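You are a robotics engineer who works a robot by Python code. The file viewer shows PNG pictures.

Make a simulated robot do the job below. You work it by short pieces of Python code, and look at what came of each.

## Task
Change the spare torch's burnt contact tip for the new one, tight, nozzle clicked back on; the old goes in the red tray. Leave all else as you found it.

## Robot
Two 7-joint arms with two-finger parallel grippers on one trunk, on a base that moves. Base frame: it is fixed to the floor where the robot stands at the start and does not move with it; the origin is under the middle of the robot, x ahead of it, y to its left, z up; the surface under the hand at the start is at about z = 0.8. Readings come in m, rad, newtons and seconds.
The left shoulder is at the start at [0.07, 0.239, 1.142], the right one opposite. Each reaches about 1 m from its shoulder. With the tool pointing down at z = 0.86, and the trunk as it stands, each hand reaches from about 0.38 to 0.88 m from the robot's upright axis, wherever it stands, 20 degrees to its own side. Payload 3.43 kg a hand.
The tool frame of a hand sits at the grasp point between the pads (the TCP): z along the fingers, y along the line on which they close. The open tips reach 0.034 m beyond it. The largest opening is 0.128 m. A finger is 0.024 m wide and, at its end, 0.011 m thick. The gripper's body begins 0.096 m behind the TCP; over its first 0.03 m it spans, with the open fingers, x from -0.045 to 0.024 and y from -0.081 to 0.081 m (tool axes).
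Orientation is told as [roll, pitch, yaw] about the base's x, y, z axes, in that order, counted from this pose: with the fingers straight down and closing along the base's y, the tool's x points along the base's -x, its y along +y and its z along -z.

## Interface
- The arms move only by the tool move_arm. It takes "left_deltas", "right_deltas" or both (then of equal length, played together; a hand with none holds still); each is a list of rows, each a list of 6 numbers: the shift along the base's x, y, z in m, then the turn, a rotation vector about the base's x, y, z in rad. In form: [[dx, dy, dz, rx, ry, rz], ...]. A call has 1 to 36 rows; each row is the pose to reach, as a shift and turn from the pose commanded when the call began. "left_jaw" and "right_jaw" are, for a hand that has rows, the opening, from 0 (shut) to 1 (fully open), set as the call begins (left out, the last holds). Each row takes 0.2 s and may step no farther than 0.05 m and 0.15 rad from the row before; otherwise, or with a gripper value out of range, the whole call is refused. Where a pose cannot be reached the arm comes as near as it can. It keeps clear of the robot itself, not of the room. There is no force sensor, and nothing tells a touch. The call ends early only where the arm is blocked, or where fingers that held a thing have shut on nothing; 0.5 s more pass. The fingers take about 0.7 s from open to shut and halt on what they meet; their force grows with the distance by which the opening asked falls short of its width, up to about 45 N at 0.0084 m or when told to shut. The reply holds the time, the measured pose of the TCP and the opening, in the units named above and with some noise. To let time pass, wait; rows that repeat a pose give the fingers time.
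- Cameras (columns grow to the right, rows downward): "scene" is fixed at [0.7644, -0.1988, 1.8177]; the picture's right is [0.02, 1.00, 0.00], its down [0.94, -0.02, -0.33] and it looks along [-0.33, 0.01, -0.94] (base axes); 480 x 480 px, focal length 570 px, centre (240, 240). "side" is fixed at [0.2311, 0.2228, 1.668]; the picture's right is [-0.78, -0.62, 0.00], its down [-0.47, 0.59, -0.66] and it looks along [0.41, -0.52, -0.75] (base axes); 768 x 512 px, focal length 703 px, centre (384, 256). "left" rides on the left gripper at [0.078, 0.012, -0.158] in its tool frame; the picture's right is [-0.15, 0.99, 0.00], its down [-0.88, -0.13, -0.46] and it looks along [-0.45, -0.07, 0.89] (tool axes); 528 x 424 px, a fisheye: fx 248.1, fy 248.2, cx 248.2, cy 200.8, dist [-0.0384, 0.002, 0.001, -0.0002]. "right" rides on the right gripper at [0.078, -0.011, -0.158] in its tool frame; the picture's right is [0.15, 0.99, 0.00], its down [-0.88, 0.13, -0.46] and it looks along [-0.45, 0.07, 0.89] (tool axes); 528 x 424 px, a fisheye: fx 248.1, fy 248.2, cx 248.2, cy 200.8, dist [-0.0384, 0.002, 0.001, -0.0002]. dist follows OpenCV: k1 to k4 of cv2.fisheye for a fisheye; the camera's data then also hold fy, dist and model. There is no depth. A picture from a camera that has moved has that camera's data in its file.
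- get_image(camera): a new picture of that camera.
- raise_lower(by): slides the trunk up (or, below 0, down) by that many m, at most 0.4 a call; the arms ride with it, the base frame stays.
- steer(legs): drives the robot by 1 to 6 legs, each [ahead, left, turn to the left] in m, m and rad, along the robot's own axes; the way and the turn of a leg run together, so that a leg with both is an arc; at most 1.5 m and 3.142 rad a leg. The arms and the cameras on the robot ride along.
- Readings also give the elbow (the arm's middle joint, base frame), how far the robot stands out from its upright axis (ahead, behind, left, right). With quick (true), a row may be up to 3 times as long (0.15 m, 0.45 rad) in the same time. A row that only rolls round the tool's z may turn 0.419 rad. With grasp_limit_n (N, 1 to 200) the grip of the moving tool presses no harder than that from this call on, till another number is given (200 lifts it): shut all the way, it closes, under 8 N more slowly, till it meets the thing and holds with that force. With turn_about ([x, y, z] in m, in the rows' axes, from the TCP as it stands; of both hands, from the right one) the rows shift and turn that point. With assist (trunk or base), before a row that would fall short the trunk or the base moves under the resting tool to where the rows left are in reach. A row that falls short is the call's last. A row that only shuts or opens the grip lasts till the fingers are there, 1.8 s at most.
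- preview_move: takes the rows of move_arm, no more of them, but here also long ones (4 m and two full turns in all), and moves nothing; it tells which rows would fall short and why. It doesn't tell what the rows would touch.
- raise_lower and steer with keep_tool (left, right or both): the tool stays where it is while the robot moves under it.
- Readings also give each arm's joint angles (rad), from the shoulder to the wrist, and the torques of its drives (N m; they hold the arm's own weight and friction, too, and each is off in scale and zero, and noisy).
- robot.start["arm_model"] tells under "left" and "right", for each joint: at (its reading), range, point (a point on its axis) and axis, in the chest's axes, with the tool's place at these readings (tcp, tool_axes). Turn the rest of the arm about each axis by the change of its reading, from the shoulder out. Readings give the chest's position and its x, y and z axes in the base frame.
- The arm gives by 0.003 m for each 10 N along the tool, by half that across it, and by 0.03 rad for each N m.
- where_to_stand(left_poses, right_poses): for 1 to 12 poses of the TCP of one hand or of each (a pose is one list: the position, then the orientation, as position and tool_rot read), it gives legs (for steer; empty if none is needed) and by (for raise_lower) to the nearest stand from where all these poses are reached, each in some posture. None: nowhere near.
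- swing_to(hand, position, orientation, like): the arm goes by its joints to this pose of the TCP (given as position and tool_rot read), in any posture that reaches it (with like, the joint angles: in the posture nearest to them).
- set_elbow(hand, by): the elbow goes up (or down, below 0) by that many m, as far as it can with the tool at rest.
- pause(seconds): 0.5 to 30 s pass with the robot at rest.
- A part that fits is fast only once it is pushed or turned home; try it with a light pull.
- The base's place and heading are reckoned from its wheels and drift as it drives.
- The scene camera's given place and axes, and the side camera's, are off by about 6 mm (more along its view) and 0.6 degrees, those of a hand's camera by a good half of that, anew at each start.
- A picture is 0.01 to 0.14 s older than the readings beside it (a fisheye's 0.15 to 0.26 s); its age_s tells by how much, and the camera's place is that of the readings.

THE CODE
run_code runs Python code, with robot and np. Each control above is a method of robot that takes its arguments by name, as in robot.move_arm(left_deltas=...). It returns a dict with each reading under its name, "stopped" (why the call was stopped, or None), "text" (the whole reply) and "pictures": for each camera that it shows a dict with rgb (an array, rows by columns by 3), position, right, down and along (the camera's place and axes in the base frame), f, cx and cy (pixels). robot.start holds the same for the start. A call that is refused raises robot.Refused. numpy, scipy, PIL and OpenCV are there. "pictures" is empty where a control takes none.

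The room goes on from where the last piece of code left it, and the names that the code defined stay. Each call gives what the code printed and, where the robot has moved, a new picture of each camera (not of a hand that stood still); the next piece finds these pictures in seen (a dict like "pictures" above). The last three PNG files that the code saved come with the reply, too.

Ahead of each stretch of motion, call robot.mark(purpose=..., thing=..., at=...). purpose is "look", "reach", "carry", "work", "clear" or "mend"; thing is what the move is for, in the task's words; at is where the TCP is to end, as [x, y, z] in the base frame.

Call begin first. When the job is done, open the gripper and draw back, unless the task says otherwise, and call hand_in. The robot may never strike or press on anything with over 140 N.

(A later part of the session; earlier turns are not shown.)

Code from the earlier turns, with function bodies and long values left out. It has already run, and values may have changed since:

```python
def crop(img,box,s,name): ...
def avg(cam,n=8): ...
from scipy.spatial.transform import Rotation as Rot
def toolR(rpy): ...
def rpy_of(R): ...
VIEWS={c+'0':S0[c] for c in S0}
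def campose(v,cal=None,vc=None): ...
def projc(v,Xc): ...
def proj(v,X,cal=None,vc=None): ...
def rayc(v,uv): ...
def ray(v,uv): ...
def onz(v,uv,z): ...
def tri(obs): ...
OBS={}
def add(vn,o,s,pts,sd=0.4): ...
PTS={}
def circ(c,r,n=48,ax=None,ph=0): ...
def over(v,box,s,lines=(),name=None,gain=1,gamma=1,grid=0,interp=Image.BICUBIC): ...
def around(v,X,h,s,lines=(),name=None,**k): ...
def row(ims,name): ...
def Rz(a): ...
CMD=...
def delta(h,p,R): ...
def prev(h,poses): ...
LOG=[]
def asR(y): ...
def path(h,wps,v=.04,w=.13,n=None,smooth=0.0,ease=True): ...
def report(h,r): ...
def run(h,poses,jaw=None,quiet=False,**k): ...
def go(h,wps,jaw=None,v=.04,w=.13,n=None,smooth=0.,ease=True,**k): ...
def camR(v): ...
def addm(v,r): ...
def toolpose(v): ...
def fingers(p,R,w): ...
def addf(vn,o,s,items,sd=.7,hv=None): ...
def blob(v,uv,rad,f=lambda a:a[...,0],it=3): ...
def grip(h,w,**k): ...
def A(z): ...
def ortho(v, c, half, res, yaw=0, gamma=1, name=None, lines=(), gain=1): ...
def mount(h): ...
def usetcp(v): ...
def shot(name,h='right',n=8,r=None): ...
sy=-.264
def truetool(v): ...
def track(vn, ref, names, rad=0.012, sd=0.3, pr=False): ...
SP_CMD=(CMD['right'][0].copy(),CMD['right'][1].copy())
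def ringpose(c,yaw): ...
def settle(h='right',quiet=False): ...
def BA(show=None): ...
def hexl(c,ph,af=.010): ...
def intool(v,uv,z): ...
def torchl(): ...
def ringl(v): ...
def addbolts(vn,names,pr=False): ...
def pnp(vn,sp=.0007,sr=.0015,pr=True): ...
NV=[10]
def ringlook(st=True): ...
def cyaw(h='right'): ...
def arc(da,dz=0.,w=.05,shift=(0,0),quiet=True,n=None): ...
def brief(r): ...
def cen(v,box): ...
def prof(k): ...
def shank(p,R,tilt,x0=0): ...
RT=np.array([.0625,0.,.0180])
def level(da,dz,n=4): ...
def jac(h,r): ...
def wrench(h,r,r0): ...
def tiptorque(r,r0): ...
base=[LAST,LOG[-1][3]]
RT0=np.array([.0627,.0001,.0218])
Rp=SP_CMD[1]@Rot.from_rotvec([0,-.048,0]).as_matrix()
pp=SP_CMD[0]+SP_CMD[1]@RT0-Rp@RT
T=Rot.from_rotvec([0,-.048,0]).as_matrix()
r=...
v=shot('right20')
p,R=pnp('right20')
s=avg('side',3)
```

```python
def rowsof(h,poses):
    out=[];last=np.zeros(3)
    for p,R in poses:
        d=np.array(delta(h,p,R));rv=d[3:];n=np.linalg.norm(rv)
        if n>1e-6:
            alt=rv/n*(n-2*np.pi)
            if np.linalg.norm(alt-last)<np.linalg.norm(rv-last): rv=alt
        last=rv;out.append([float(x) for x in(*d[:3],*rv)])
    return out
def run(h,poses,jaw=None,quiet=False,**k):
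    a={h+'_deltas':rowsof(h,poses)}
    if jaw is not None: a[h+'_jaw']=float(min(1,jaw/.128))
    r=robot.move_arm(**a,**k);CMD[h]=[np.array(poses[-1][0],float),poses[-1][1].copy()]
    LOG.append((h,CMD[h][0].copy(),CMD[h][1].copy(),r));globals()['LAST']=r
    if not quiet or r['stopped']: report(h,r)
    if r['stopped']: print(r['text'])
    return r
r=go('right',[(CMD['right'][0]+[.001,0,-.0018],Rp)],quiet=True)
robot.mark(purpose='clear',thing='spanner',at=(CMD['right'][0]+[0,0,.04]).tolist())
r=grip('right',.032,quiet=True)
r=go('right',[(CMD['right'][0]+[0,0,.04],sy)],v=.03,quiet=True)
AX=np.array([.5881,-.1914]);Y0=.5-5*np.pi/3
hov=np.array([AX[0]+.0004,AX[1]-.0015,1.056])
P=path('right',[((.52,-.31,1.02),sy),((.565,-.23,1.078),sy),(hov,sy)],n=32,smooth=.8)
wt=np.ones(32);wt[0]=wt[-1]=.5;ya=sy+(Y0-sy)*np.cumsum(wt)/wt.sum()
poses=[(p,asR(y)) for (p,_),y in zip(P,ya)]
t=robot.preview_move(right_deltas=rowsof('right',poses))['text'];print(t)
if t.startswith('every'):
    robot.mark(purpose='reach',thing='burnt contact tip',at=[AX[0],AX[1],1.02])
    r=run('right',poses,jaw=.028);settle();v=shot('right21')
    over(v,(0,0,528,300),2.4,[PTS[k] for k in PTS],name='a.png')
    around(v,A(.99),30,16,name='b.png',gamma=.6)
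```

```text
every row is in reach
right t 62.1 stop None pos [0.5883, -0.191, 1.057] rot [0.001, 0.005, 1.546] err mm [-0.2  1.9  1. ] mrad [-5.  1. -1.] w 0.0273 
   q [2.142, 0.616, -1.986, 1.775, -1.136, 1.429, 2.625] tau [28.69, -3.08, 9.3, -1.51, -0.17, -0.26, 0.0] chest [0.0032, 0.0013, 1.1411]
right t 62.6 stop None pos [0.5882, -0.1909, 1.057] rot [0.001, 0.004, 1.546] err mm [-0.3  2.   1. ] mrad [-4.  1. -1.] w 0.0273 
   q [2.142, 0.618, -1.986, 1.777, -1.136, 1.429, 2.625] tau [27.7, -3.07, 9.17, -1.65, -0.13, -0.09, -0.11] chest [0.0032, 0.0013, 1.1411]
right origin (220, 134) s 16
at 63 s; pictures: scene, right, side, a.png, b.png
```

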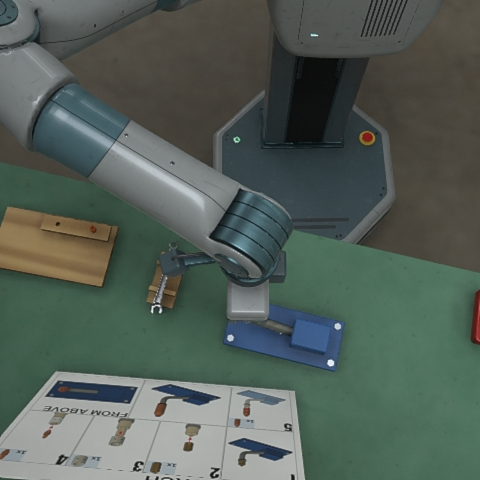

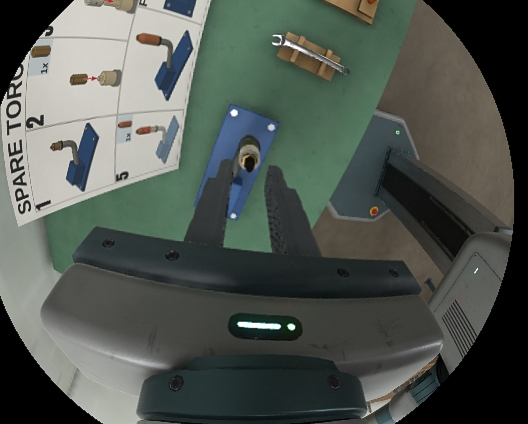

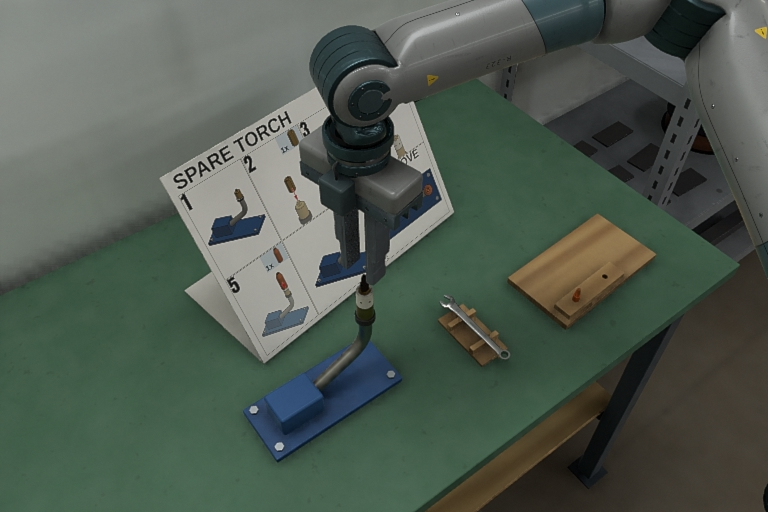

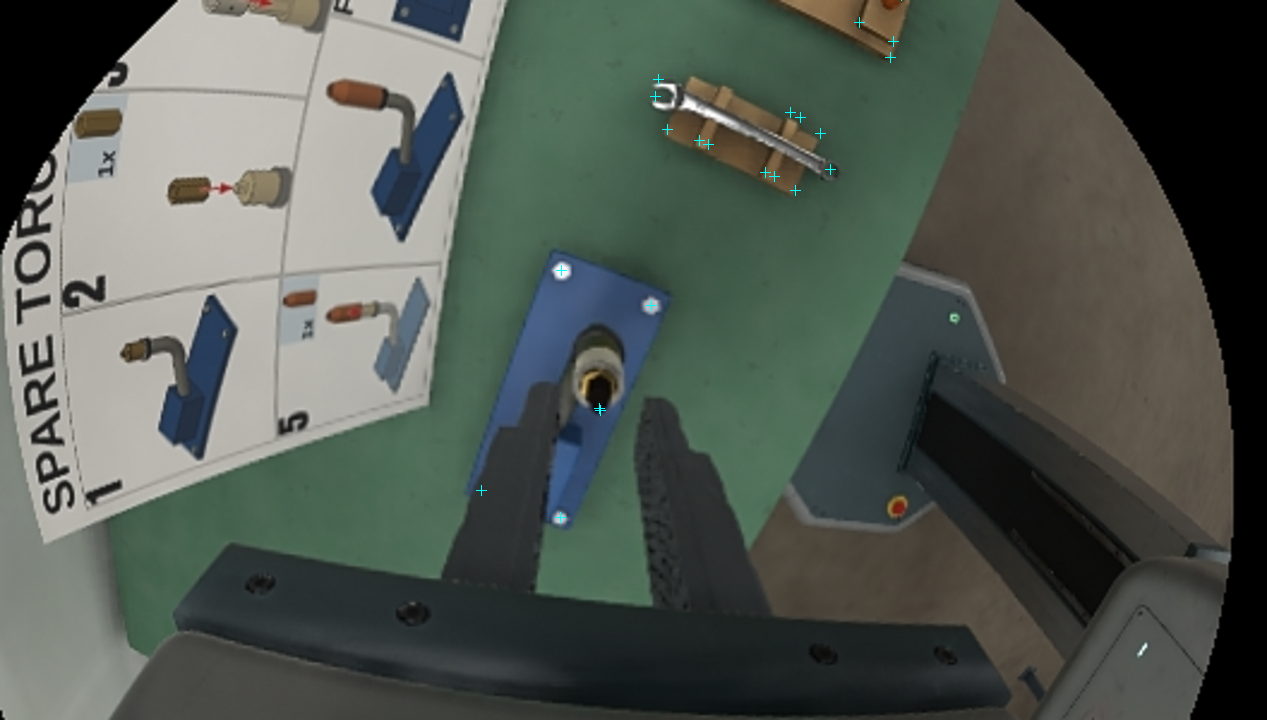

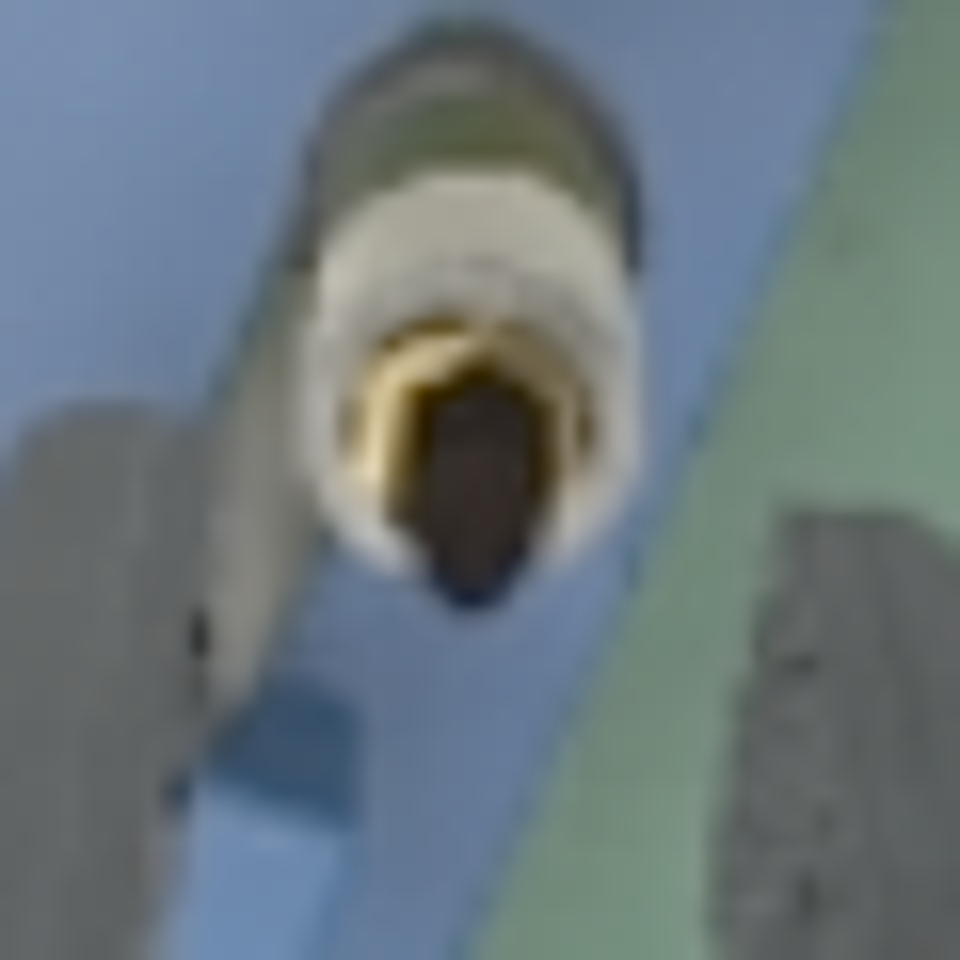

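```python
for h,p,R,r in LOG[-4:-1]: print(np.round((np.array(r['right_position'])-p)*1e3,1),r['right_tool_rot'],r['right_gripper_width'],r['right_joint torques'],r['chest position'],r['right_joint angles'])
VIEWS['side21']=s=avg('side',3);VIEWS['scene21']=avg('scene',3)
row([over(VIEWS[k],(430,286,520,372),7,gamma=.8) for k in('side5','side21')],'a.png')
addbolts('right21',['bA','bB','bC'],True);track('right21','right6',['K2'],.010,.4,True)
for k in(12,13,14,15,16,18): addbolts('right%d'%k,['bB'])
OBS[('right21','ot')]=(np.array([220+472/16,134+566/16]),.5)
BA(['ot','nz','tt','bA','hole'])
v=VIEWS['right21'];p,R=truetool(v);print(p)
around(v,A(.99),30,16,torchl()+[hexl(A(.9835),.5),hexl(A(.9935),.5)]+fingers(p,R,.0273),name='b.png',gamma=.6)
```

```text
[-1.8  1.9  1.5] [-0.002, -0.046, -0.262] 0.0096 [20.9, -2.45, 9.07, 0.53, -0.2, -0.39, -0.12] [0.0021, 0.001, 1.141] [1.658, 1.089, -1.874, 2.135, -1.705, 1.349, -1.817]
[-0.5  2.2  2. ] [-0.003, -0.045, -0.261] 0.0318 [21.09, -1.1, 8.68, 0.53, -0.23, -0.06, -0.13] [0.0021, 0.0011, 1.141] [1.658, 1.087, -1.873, 2.129, -1.702, 1.347, -1.822]
[-1.2  1.9  0.5] [0.001, 0.001, -0.263] 0.0315 [22.48, -2.62, 9.63, 0.6, -0.04, -0.01, -0.12] [0.0023, 0.0009, 1.1409] [1.716, 1.089, -1.826, 2.108, -1.578, 1.426, -1.868]
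right21 bA [-0.0894  0.2135]
right21 bB [0.1518 0.0825]
right21 bC [-0.0846  0.4247]
K2 [-1.5944  0.3035  0.    ] 0.9673193
scene [ 0.0001  0.0057 -0.0104 -0.0093 -0.0048 -0.0026] [0.002  0.0023 0.0015 0.0023 0.002  0.0016]
side [ 0.0024 -0.0011  0.0143 -0.0003 -0.0008 -0.0021] [0.0018 0.002  0.0015 0.0021 0.0019 0.0015]
left [ 0.0036 -0.0006 -0.0004 -0.0024 -0.0017 -0.0016] [0.0005 0.0006 0.001  0.0021 0.0017 0.0016]
right [-0.0005  0.0019 -0.0027 -0.0017 -0.0027  0.0009] [0.0003 0.0003 0.0007 0.001  0.0011 0.0012]
bA [ 0.5515 -0.2009  0.8113] [0.0003 0.0002 0.0007]
hole [ 0.3979 -0.5418  0.8171] [0.0005 0.0006 0.0009]
nz [ 0.5876 -0.1915  1.0095] [0.0005 0.0004 0.0009]
ot [ 0.5877 -0.1917  1.0073] [0.0004 0.0004 0.0008]
tt [ 0.4121 -0.4726  0.8427] [0.0005 0.001  0.0013]
left0 [-0.  -0.3  0.1 -0.6 -0.2 -0.2]; left1 [ 0.4  0.2 -0.2  0.3  0.3  1. ]; left2 [-0.4 -0.4 -0.5 -0.1 -0.1  0.4]; left4 [-0.2  0.2  0.2  0.4  0.1 -0.6]; right0 [ 0.4  0.2  0.2  0.4 -1.2 -0.5]; right1 [ 0.2  0.2  0.   0.8 -0.6 -0.3]; right10 [-0.7  0.5  0.4  0.2  1.4  0.1]; right11 [ 0.7  0.1 -0.4  0.7 -1.5  0.1]; right12 [ 0.5 -0.5 -0.  -0.5 -0.8 -0.2]; right13 [ 0.3 -0.3 -0.4 -0.4 -0.7  0.3]; right14 [ 0.2 -0.1  0.6 -0.8  0.4  0.1]; right15 [ 0.5  0.3  0.4  0.2 -0.4  0.5]; right16 [-0.6  0.6  0.1  0.6  1.1 -0.7]; right18 [-0.1 -0.6 -0.2 -0.9  0.1  0.1]; right20 [ 0.6  0.4 -0.2  0.4 -0.2  1.3]; right21 [-0.5  0.1 -0.1 -0.   0.3  0.6]; right5 [ 0.7  0.1  0.7  0.3 -1.6 -0.3]; right6 [ 0.4  1.6 -1.7 -1.   1.7 -0.2]; right7 [-0.6 -0.7  1.   0.7  1.4  2.9]; right8 [-0.7 -0.7 -0.6 -0.4  0.  -1.4]; right9 [-0.6  0.2  0.2  0.3  1.1 -0.4]; 
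rms 0.4744430220189147 [(('right7', 'fix'), array([-2.7207,  0.3104]))]
[ 0.5877 -0.1908  1.0569]
right origin (219, 134) s 16
at 63 s; pictures: a.png, b.png
```

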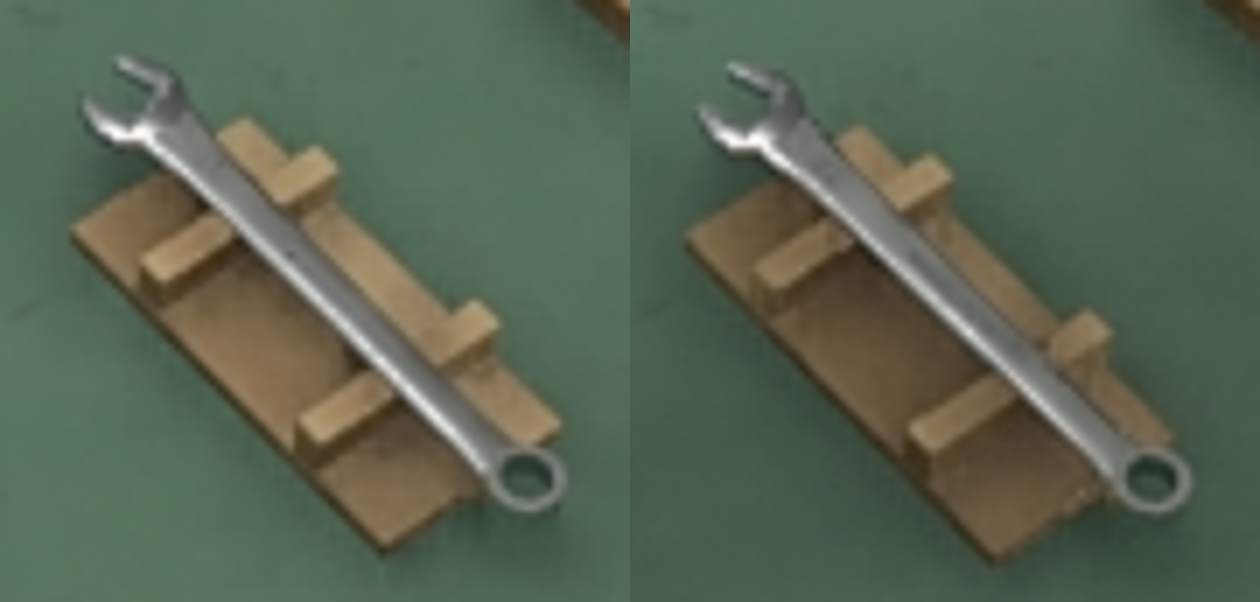

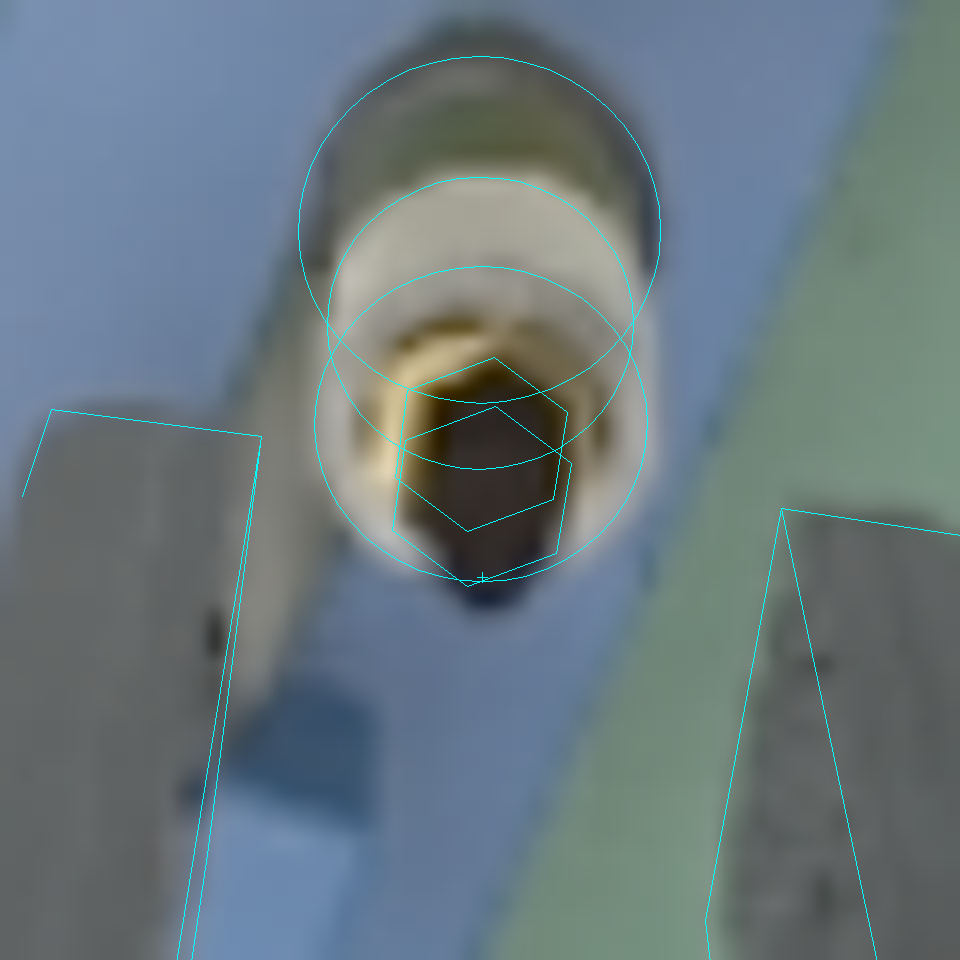

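```python
AX=np.array([.5877,-.1916])
r=go('right',[(CMD['right'][0]+[0,-.0007,-.0362],CMD['right'][1])],v=.018,quiet=True)
r=grip('right',0.0,grasp_limit_n=30)
def tiplook(st=True,ph=None,dz=0,bolts=('bA','bB','bC','bD')):
    if st: settle()
    n=NV[0]=NV[0]+1;vn='right%d'%n;v=shot(vn)
    ok=[]
    for b in bolts:
        u=proj(v,PTS[b]).astype(int)
        if 8<u[0]<520 and 8<u[1]<410 and v['rgbf'][u[1]-1:u[1]+2,u[0]-1:u[0]+2].min()>110: ok.append(b)
    addbolts(vn,ok)
    if any(k[0]==vn for k in OBS): p,R=pnp(vn)
    else: p,R=truetool(v)
    print('grip point',p+R@[0,0,.03],'off',np.round(((p+R@[0,0,.03])[:2]-AX)*1e3,2))
    s=VIEWS['side%d'%n]=avg('side',3)
    row([over(v,(225,145,275,205),11,gamma=.6),over(s,(335,255,395,320),10,gamma=.7)],'a.png')
    return p,R
NV[0]=21;tiplook(False)
```

```text
right t 64.9 stop None pos [0.5879, -0.1923, 1.0202] rot [0.003, 0.004, 1.546] err mm [-0.6  1.3  0.4] mrad [-4.  3. -1.] w 0.0091 
   q [2.093, 0.625, -2.007, 1.806, -1.185, 1.379, 2.648] tau [28.37, -2.53, 9.58, -2.01, -0.03, -0.31, -0.12] chest [0.0033, 0.0013, 1.1411]
right22 3 tcp [ 0.5876 -0.1911  1.0207] d [-0.3  1.2  0.5] rpy [0.0031 0.0025 1.5464] rms 0.41
grip point [ 0.5875 -0.1911  0.9907] off [-0.15  0.45]
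at 65 s; pictures: scene, right, side, a.png
```

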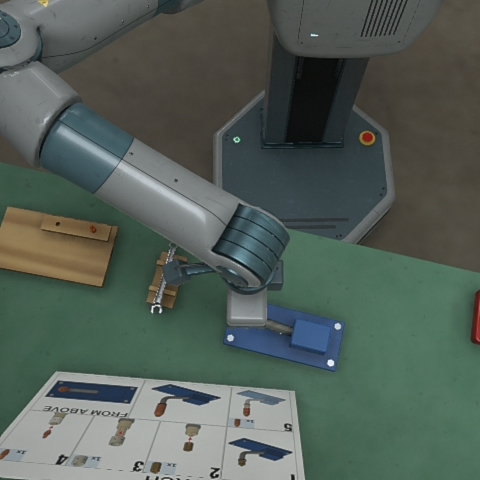

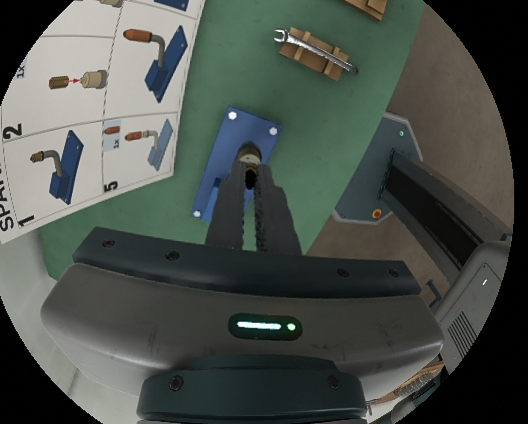

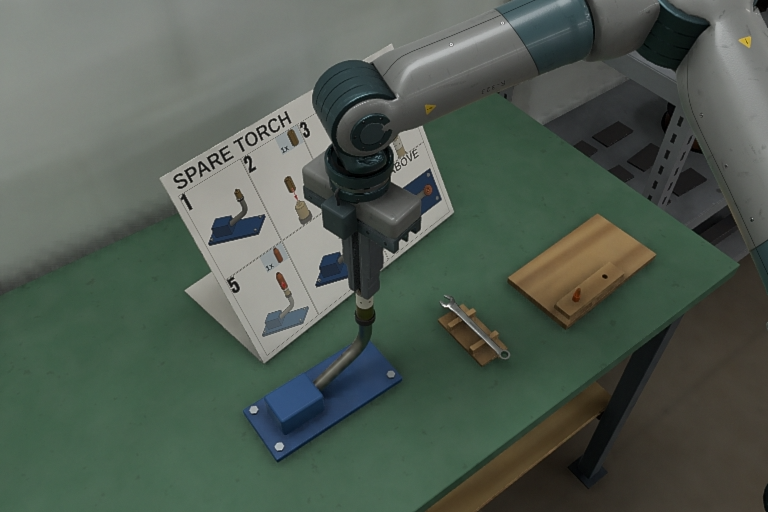

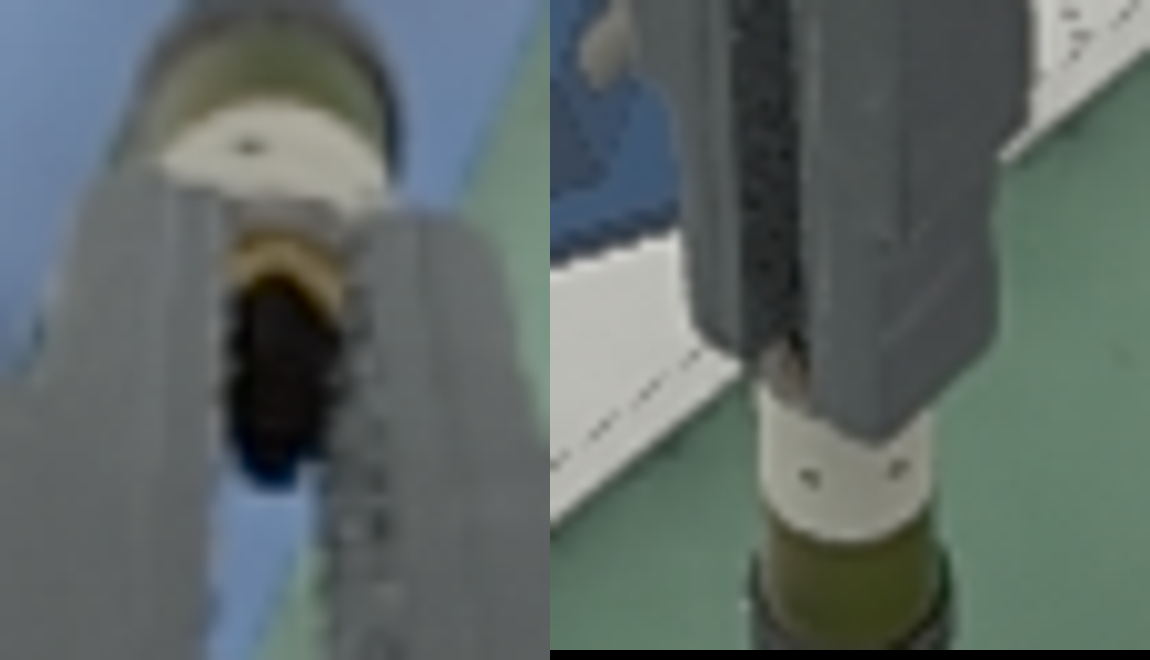

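```python
def spinposes(da,dz,w=.34,shift=(0,0)):
    p,R=CMD['right'];n=int(np.ceil(abs(da)/w))+1;wt=np.ones(n);wt[0]=wt[-1]=.5;s=np.cumsum(wt)/wt.sum()
    return [(p+np.array([shift[0],shift[1],dz])*t,Rz(da*t)@R) for t in s]
def spin(da,dz,w=.34,shift=(0,0),**k): return run('right',spinposes(da,dz,w,shift),**k)
robot.mark(purpose='work',thing='burnt contact tip',at=[AX[0],AX[1],1.023])
ST=5*np.pi/3
try: r=spin(ST,.003)
except robot.Refused as e: print('refused',e)
else: tiplook()
```

```text
right t 68.9 stop None pos [0.5874, -0.1918, 1.0211] rot [-0.001, -0.002, 0.5] err mm [-1.1  1.8 -1.7] mrad [ 0. -2. -0.] w 0.0091 
   q [1.77, 0.682, -1.531, 1.815, -1.386, 1.688, -2.492] tau [30.3, -1.93, 10.96, 0.13, 0.31, 0.48, -0.14] chest [0.0056, 0.0009, 1.1416]
right t 69.4 stop None pos [0.5874, -0.1918, 1.0211] rot [-0.002, -0.002, 0.501] err mm [-1.1  1.8 -1.7] mrad [-1. -3.  1.] w 0.0091 
   q [1.77, 0.682, -1.531, 1.815, -1.386, 1.688, -2.494] tau [30.87, -1.93, 10.64, 0.05, 0.37, 0.43, -0.01] chest [0.0056, 0.0009, 1.1416]
right23 3 tcp [ 0.5878 -0.1914  1.0215] d [0.4 0.4 0.4] rpy [-0.0015 -0.0027  0.5007] rms 0.44
grip point [ 0.5879 -0.1914  0.9915] off [0.18 0.19]
at 69 s; pictures: scene, right, side, a.png
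```

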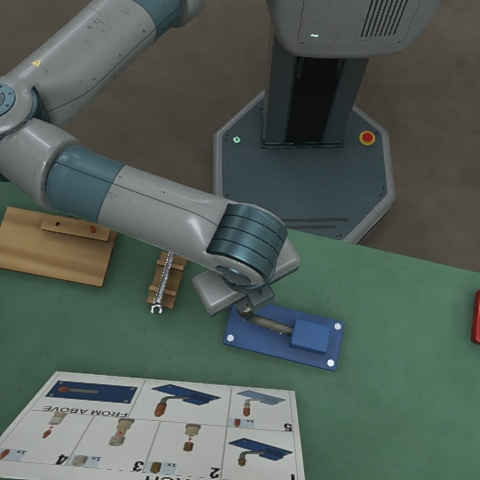

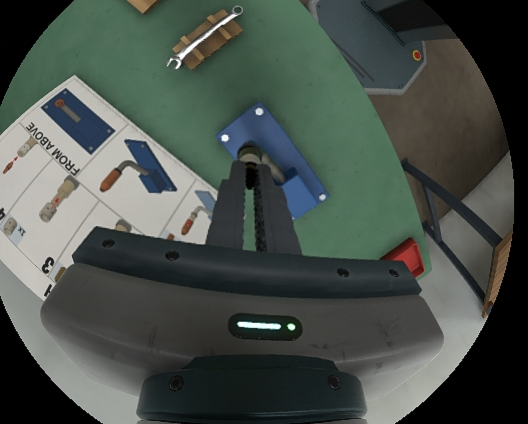

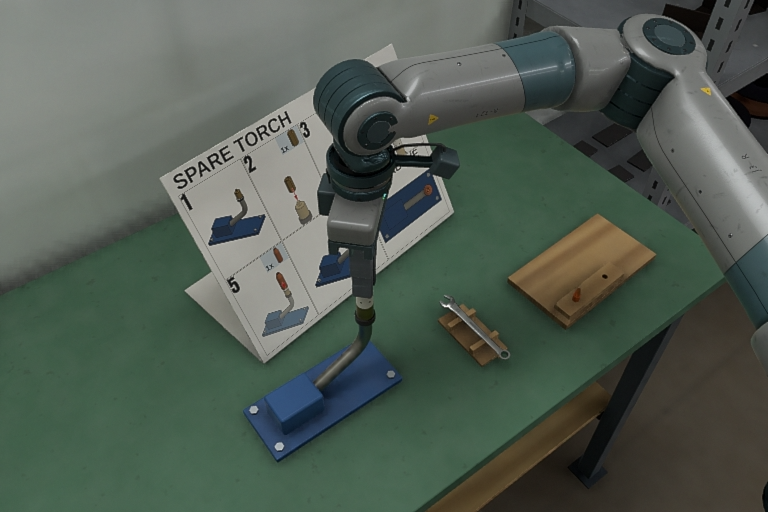

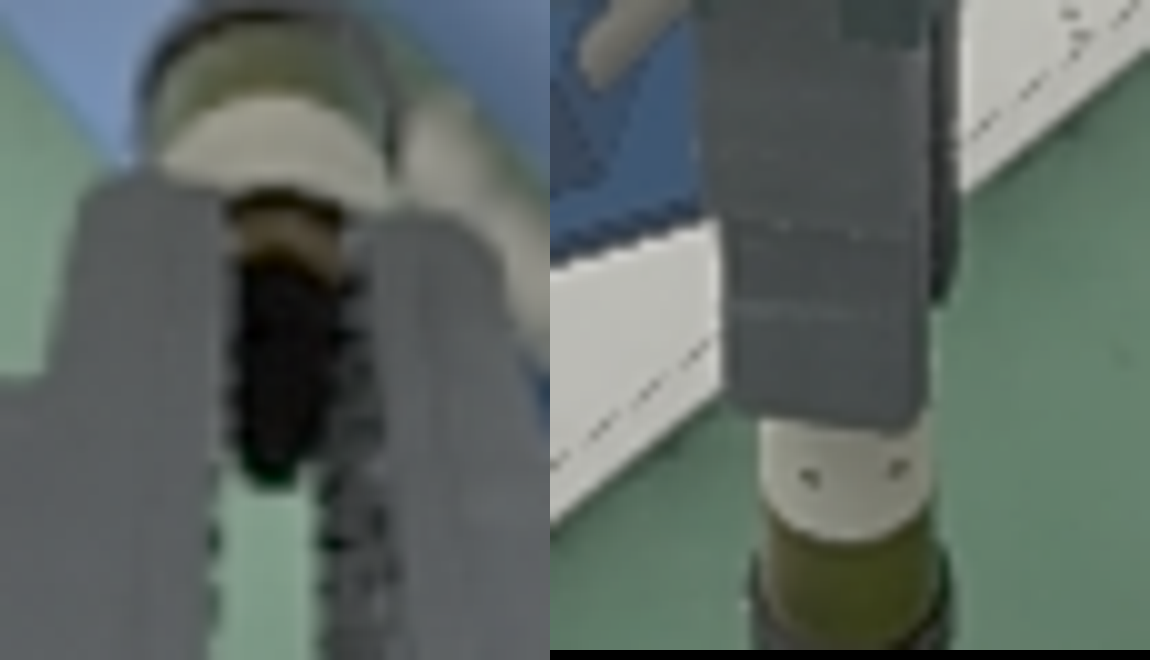

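```python
STROKES=1
def unscrew():
    global STROKES
    grip('right',.021,quiet=True)
    spin(-ST,-.00217,w=.40,quiet=True)
    r0=grip('right',0.0,quiet=True);print('gripped',r0['right_gripper_width'],r0['right_position'],r0['right_joint angles'][6])
    if not .0085<r0['right_gripper_width']<.0098: return None
    r=spin(ST,.003);STROKES+=1
    return r['right_position'][2]-r0['right_position'][2]
for i in range(2):
    d=unscrew();print('stroke',STROKES,'rise',d)
    if d is None or d>.0018 or LAST['stopped']: break
tiplook(False)
```

```text
gripped 0.0091 [0.5877, -0.1911, 1.022] 2.651
right t 78.8 stop None pos [0.5891, -0.1919, 1.0221] rot [0.001, -0.005, 0.504] err mm [ 0.6  1.7 -1.5] mrad [ 3. -4.  4.] w 0.0091 
   q [1.772, 0.682, -1.532, 1.813, -1.384, 1.686, -2.499] tau [30.32, -1.64, 10.87, -0.23, 0.27, 0.61, -0.14] chest [0.0039, 0.0012, 1.142]
stroke 2 rise 9.999999999998899e-05
gripped 0.0089 [0.5878, -0.1898, 1.0231] 2.653
right t 88.3 stop None pos [0.5881, -0.1913, 1.0241] rot [-0.001, 0.0, 0.504] err mm [-0.4  2.3 -0.4] mrad [-1. -0.  4.] w 0.0089 
   q [1.768, 0.679, -1.522, 1.81, -1.384, 1.698, -2.498] tau [30.74, -2.09, 10.84, 0.06, 0.49, 0.45, -0.13] chest [0.0048, 0.0015, 1.1423]
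stroke 3 rise 0.001000000000000112
right24 3 tcp [ 0.589  -0.1913  1.0242] d [0.9 0.  0.1] rpy [-0.0013 -0.0009  0.5028] rms 0.56
grip point [ 0.5891 -0.1913  0.9942] off [1.38 0.3 ]
at 88 s; pictures: scene, side, a.png
```

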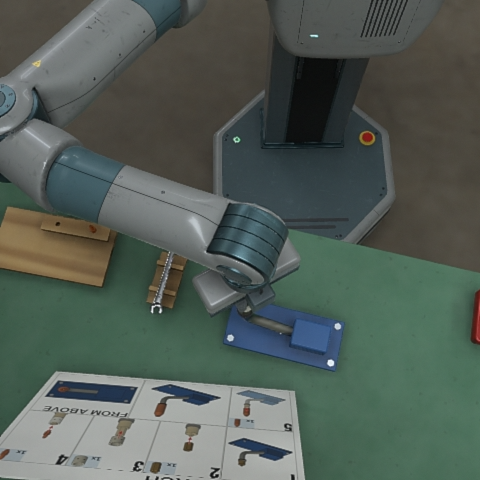

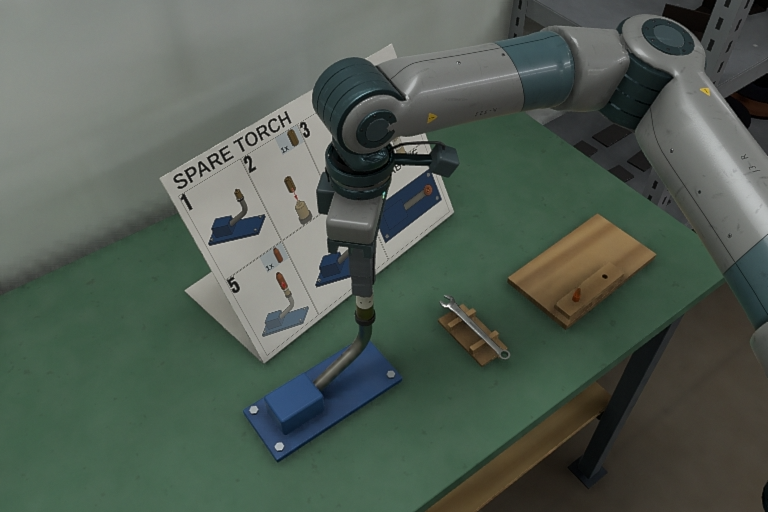

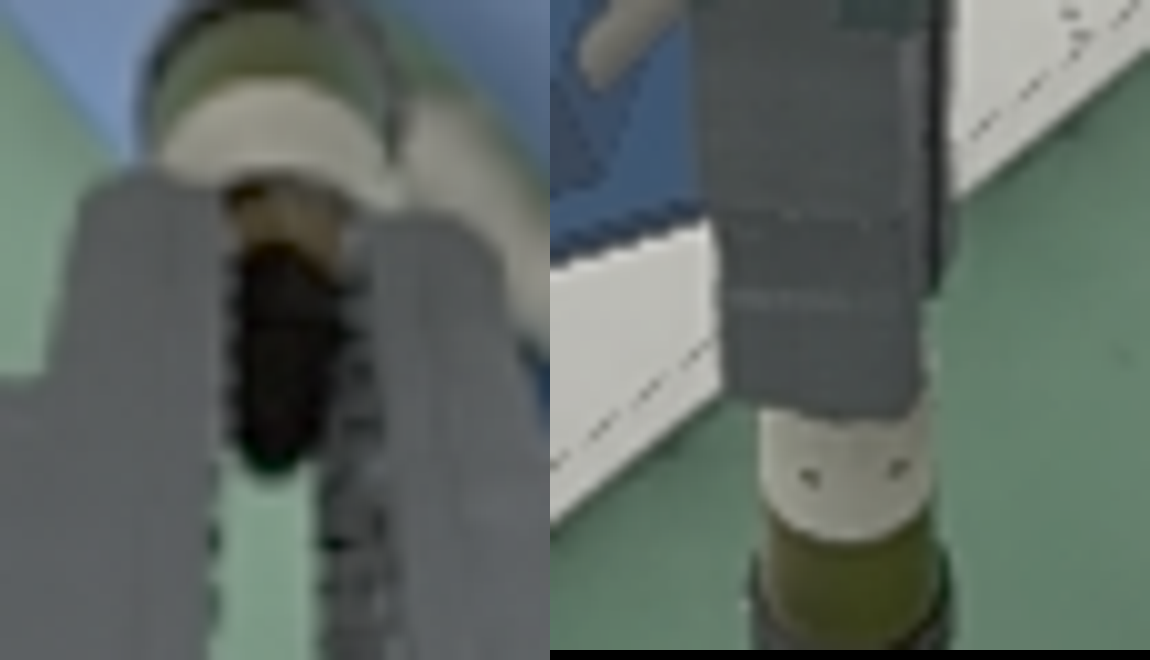

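```python
for h,p,R,r in LOG[-9:]: print(np.round((np.array(r['right_position'])-p)*1e3,1),r['right_tool_rot'],r['right_gripper_width'],r['right_joint torques'],r['chest position'])
r=go('right',[(CMD['right'][0]+[0,0,.002],CMD['right'][1])]);tiplook(False)
```

```text
[-1.1  1.8 -1.7] [-0.001, -0.002, 0.5] 0.0091 [30.3, -1.93, 10.96, 0.13, 0.31, 0.48, -0.14] [0.0056, 0.0009, 1.1416]
[-1.2  2.5 -1.2] [-0.002, -0.001, 0.501] 0.0209 [29.5, -2.02, 9.73, -0.31, -0.04, -0.03, -0.01] [0.0039, 0.0006, 1.1424]
[-1.1  2.2  0.2] [0.001, 0.003, 1.547] 0.0209 [28.38, -3.74, 9.03, -1.81, -0.07, -0.04, -0.05] [0.0038, 0.0007, 1.1423]
[-0.8  2.5  1.4] [0.001, 0.005, 1.546] 0.0091 [26.75, -3.66, 8.55, -1.7, -0.03, -0.06, -0.11] [0.0037, 0.0007, 1.1423]
[ 0.6  1.7 -1.5] [0.001, -0.005, 0.504] 0.0091 [30.32, -1.64, 10.87, -0.23, 0.27, 0.61, -0.14] [0.0039, 0.0012, 1.142]
[-1.3  2.5  0.7] [0.002, -0.001, 0.497] 0.0209 [28.66, -2.18, 9.49, -0.65, -0.09, -0.04, 0.01] [0.0041, 0.0004, 1.1422]
[-0.8  2.3 -0.3] [0.001, 0.0, 1.545] 0.0209 [28.93, -3.76, 8.96, -1.77, -0.05, -0.06, 0.01] [0.004, 0.0004, 1.1419]
[-0.7  3.8  1.6] [0.0, 0.002, 1.545] 0.0089 [27.23, -3.72, 8.45, -0.55, 0.31, 0.17, -0.04] [0.0042, 0.0005, 1.1419]
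[-0.4  2.3 -0.4] [-0.001, 0.0, 0.504] 0.0089 [30.74, -2.09, 10.84, 0.06, 0.49, 0.45, -0.13] [0.0048, 0.0015, 1.1423]
right t 88.7 stop None pos [0.5882, -0.1913, 1.0241] rot [0.0, 0.0, 0.5] err mm [-0.3  2.3 -2.4] mrad [ 0.  0. -0.] w 0.0089 
   q [1.768, 0.677, -1.522, 1.808, -1.382, 1.698, -2.496] tau [33.39, -1.92, 11.52, -0.54, 0.45, 0.63, 0.01] chest [0.0048, 0.0014, 1.1423]
right25 3 tcp [ 0.5882 -0.1914  1.0241] d [ 0.  -0.1 -0. ] rpy [-0.0001  0.      0.5004] rms 0.29
grip point [ 0.5882 -0.1914  0.9941] off [0.53 0.2 ]
at 89 s; pictures: scene, side, a.png
```

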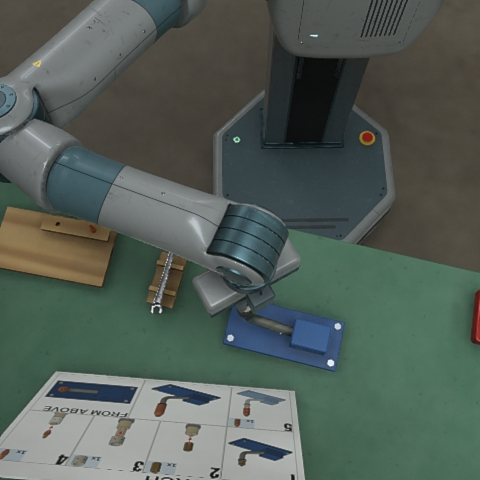

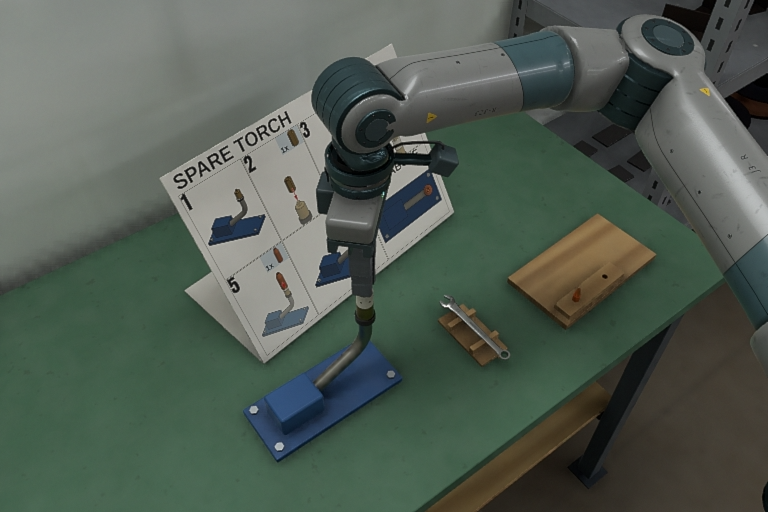

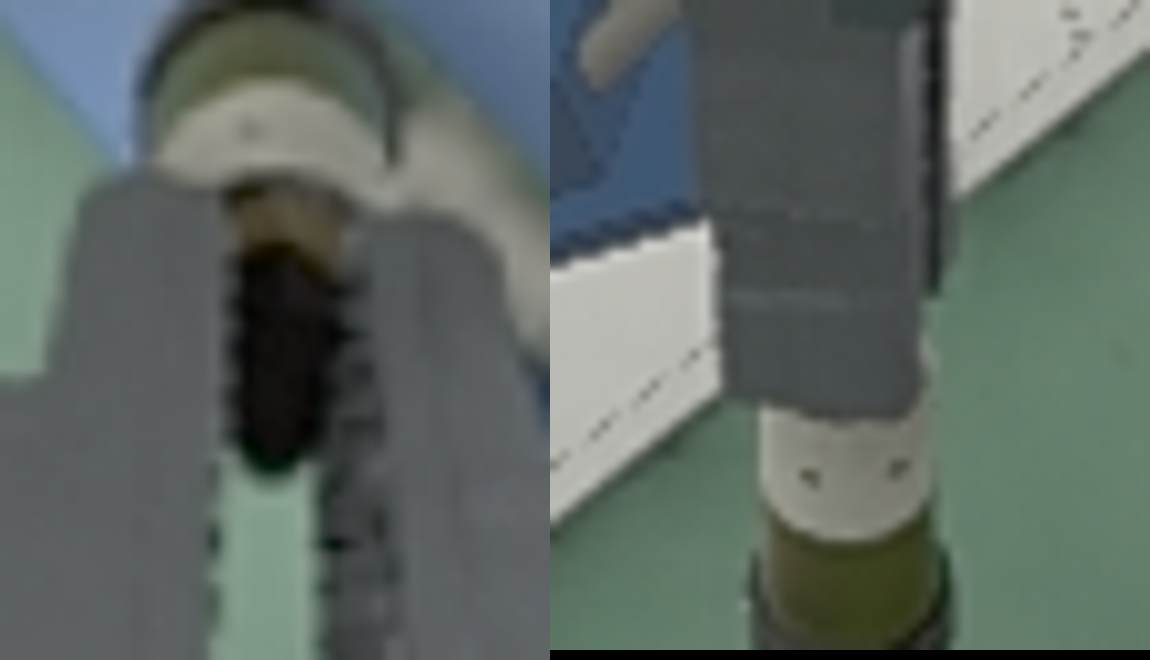

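```python
def unscrew(z,shift=(0,0)):
    global STROKES
    grip('right',.021,quiet=True)
    spin(-ST,z-CMD['right'][0][2],w=.40,shift=shift,quiet=True)
    r0=grip('right',0.0,quiet=True);print('gripped',r0['right_gripper_width'],r0['right_position'],r0['right_joint angles'][6])
    if not .0085<r0['right_gripper_width']<.0102: return None
    r=spin(ST,.0042);STROKES+=1
    return r['right_position'][2]-r0['right_position'][2],r['right_position'][2]-CMD['right'][0][2]
for i in range(2):
    d=unscrew(1.021+.0006*i,(0,-.0004) if i==0 else(0,0));print('stroke',STROKES,'rise, err',d)
    if d is None or d[0]>.0018 or d[1]>-.001 or LAST['stopped']: break
tiplook(False)
```

```text
gripped 0.0121 [0.5878, -0.1924, 1.0202] 2.655
stroke 3 rise, err None
right26 3 tcp [ 0.5871 -0.1925  1.0205] d [-0.7 -0.1  0.3] rpy [-0.0015 -0.0012  1.5427] rms 0.45
grip point [ 0.5872 -0.1925  0.9905] off [-0.54 -0.86]
at 94 s; pictures: scene, right, side, a.png
```

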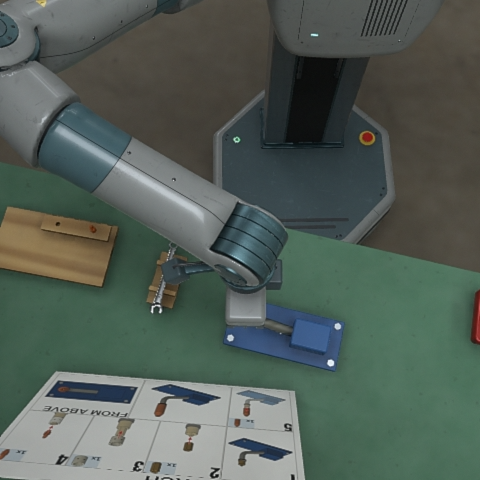

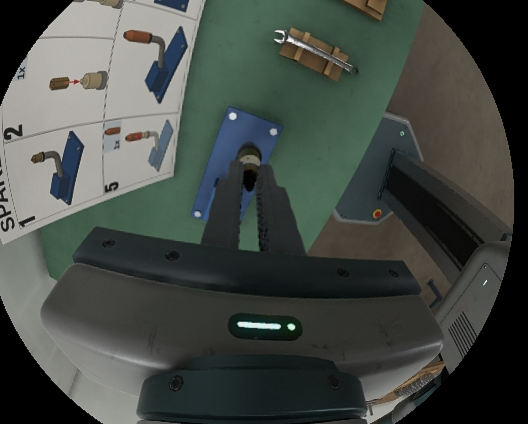

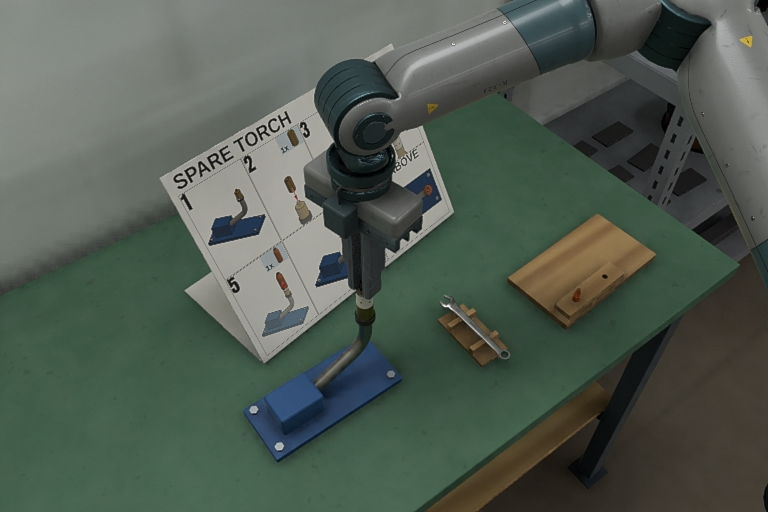

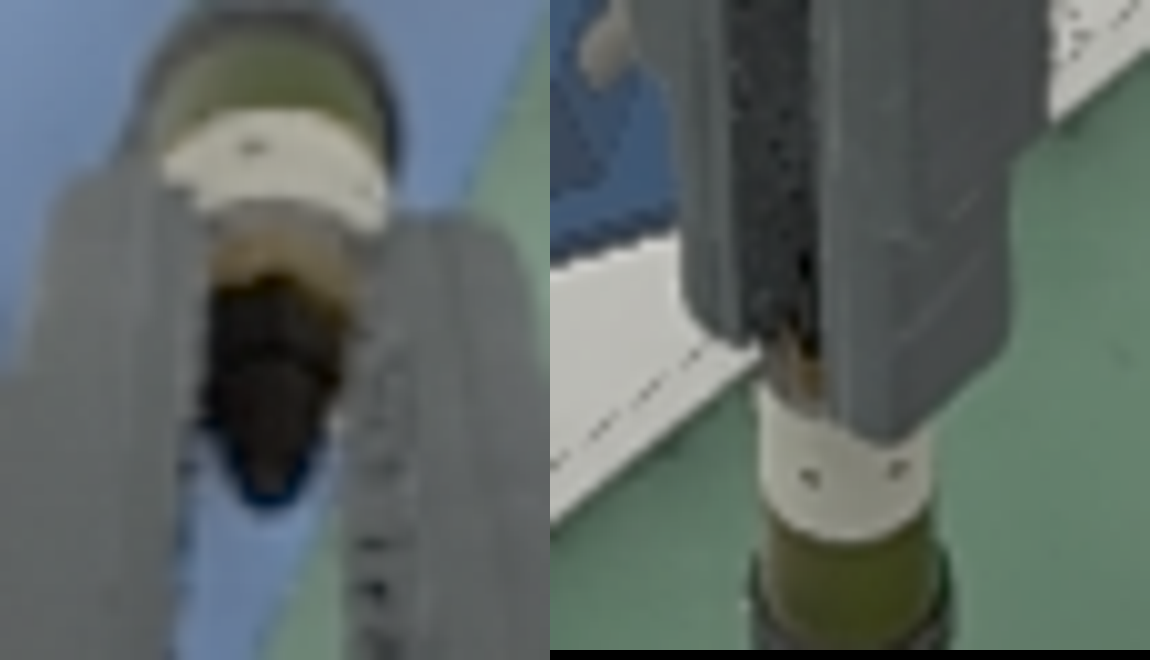

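```python
robot.mark(purpose='mend',thing='burnt contact tip',at=[AX[0],AX[1],1.0235])
grip('right',.018,quiet=True)
go('right',[(CMD['right'][0]+[0,.0004,.003],CMD['right'][1])],quiet=True)
r0=grip('right',0.0)
if .0085<r0['right_gripper_width']<.0102:
    robot.mark(purpose='work',thing='burnt contact tip',at=[AX[0],AX[1],1.027])
    r=spin(ST,.0042);STROKES+=1;print('rise',r['right_position'][2]-r0['right_position'][2])
tiplook(False)
```

```text
right t 96.4 stop None pos [0.5888, -0.1905, 1.0249] rot [-0.001, 0.003, 1.542] err mm [0.3 3.1 0.9] mrad [-3. -1. -5.] w 0.0089 
   q [2.091, 0.627, -1.997, 1.808, -1.189, 1.384, 2.655] tau [28.56, -3.42, 8.82, -0.92, 0.16, 0.35, 0.02] chest [0.0043, 0.0014, 1.142]
right t 100.4 stop None pos [0.5881, -0.1911, 1.0249] rot [0.001, -0.001, 0.5] err mm [-0.4  2.5 -3.3] mrad [ 1. -0.  0.] w 0.0089 
   q [1.775, 0.679, -1.532, 1.81, -1.379, 1.693, -2.494] tau [33.92, -2.04, 13.12, -0.57, 0.35, 0.51, -0.12] chest [0.0056, 0.002, 1.1427]
rise 0.0
right27 3 tcp [ 0.5887 -0.1916  1.0248] d [ 0.6 -0.5 -0.1] rpy [ 0.0006 -0.0014  0.4968] rms 1.55
grip point [ 0.5887 -0.1916  0.9948] off [1.   0.05]
at 100 s; pictures: scene, right, side, a.png
```

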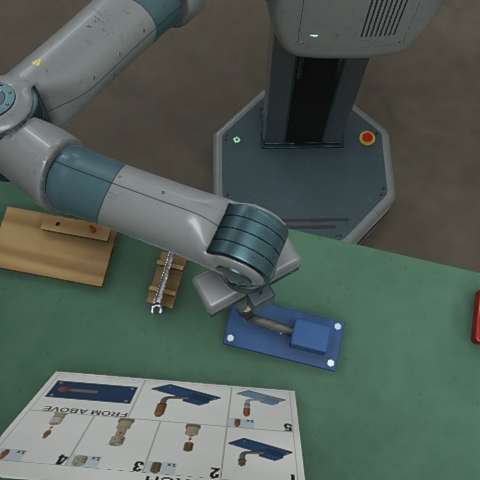

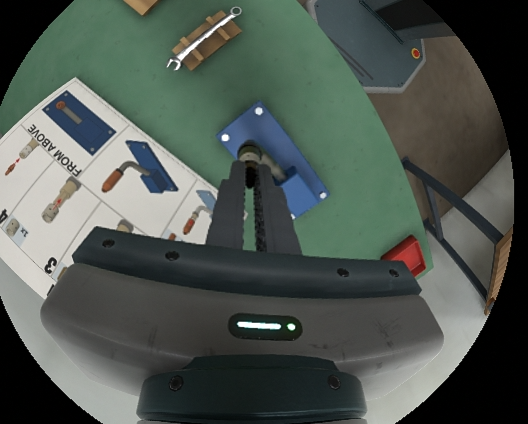

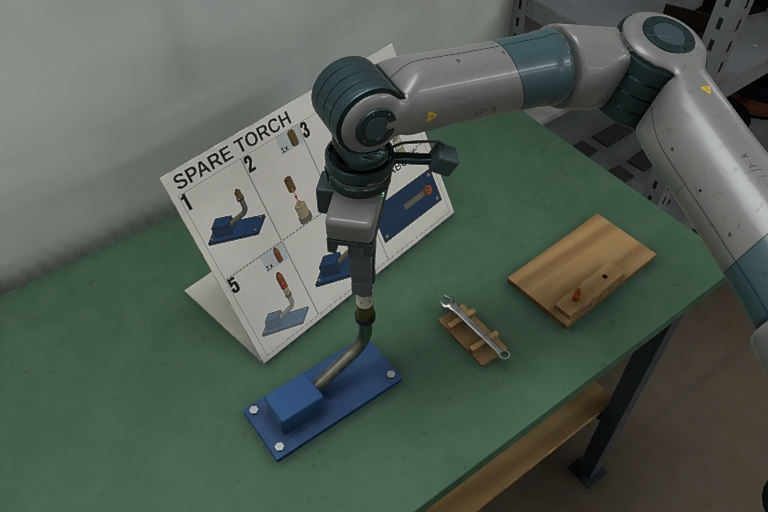

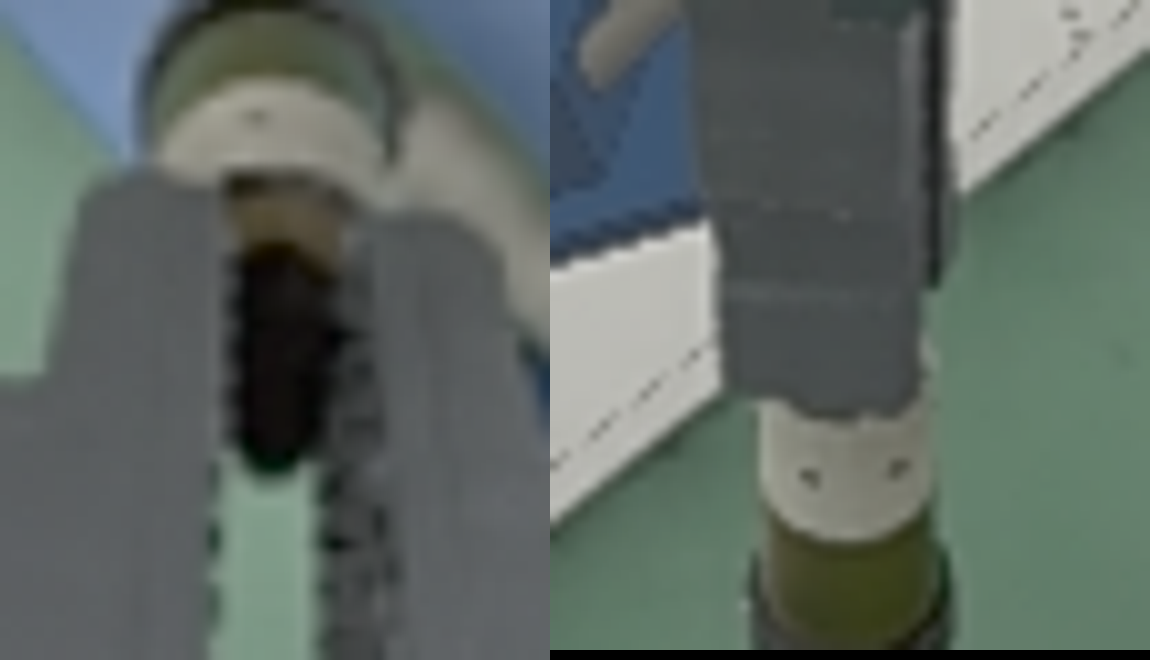

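```python
for i in range(2):
    d=unscrew(1.024+.0006*i);print('stroke',STROKES,'rise, err',d)
    if d is None or d[0]>.002 or d[1]>-.0015 or LAST['stopped']: break
tiplook(False)
```

```text
gripped 0.0087 [0.5866, -0.1916, 1.0246] 2.649
right t 109.7 stop None pos [0.5864, -0.1909, 1.0287] rot [0.002, 0.0, 0.5] err mm [-2.1  2.7  0.5] mrad [ 2.  1. -0.] w 0.0087 
   q [1.766, 0.677, -1.511, 1.805, -1.379, 1.709, -2.496] tau [29.22, -2.29, 9.86, -0.44, -0.17, -0.02, -0.11] chest [0.0048, 0.0007, 1.1418]
stroke 5 rise, err (0.0040999999999999925, np.float64(0.0004999999999999449))
right28 3 tcp [ 0.5874 -0.1913  1.0287] d [ 1.  -0.4 -0. ] rpy [ 0.0014 -0.0008  0.497 ] rms 1.42
grip point [ 0.5874 -0.1913  0.9987] off [-0.3   0.32]
at 110 s; pictures: scene, right, side, a.png
```

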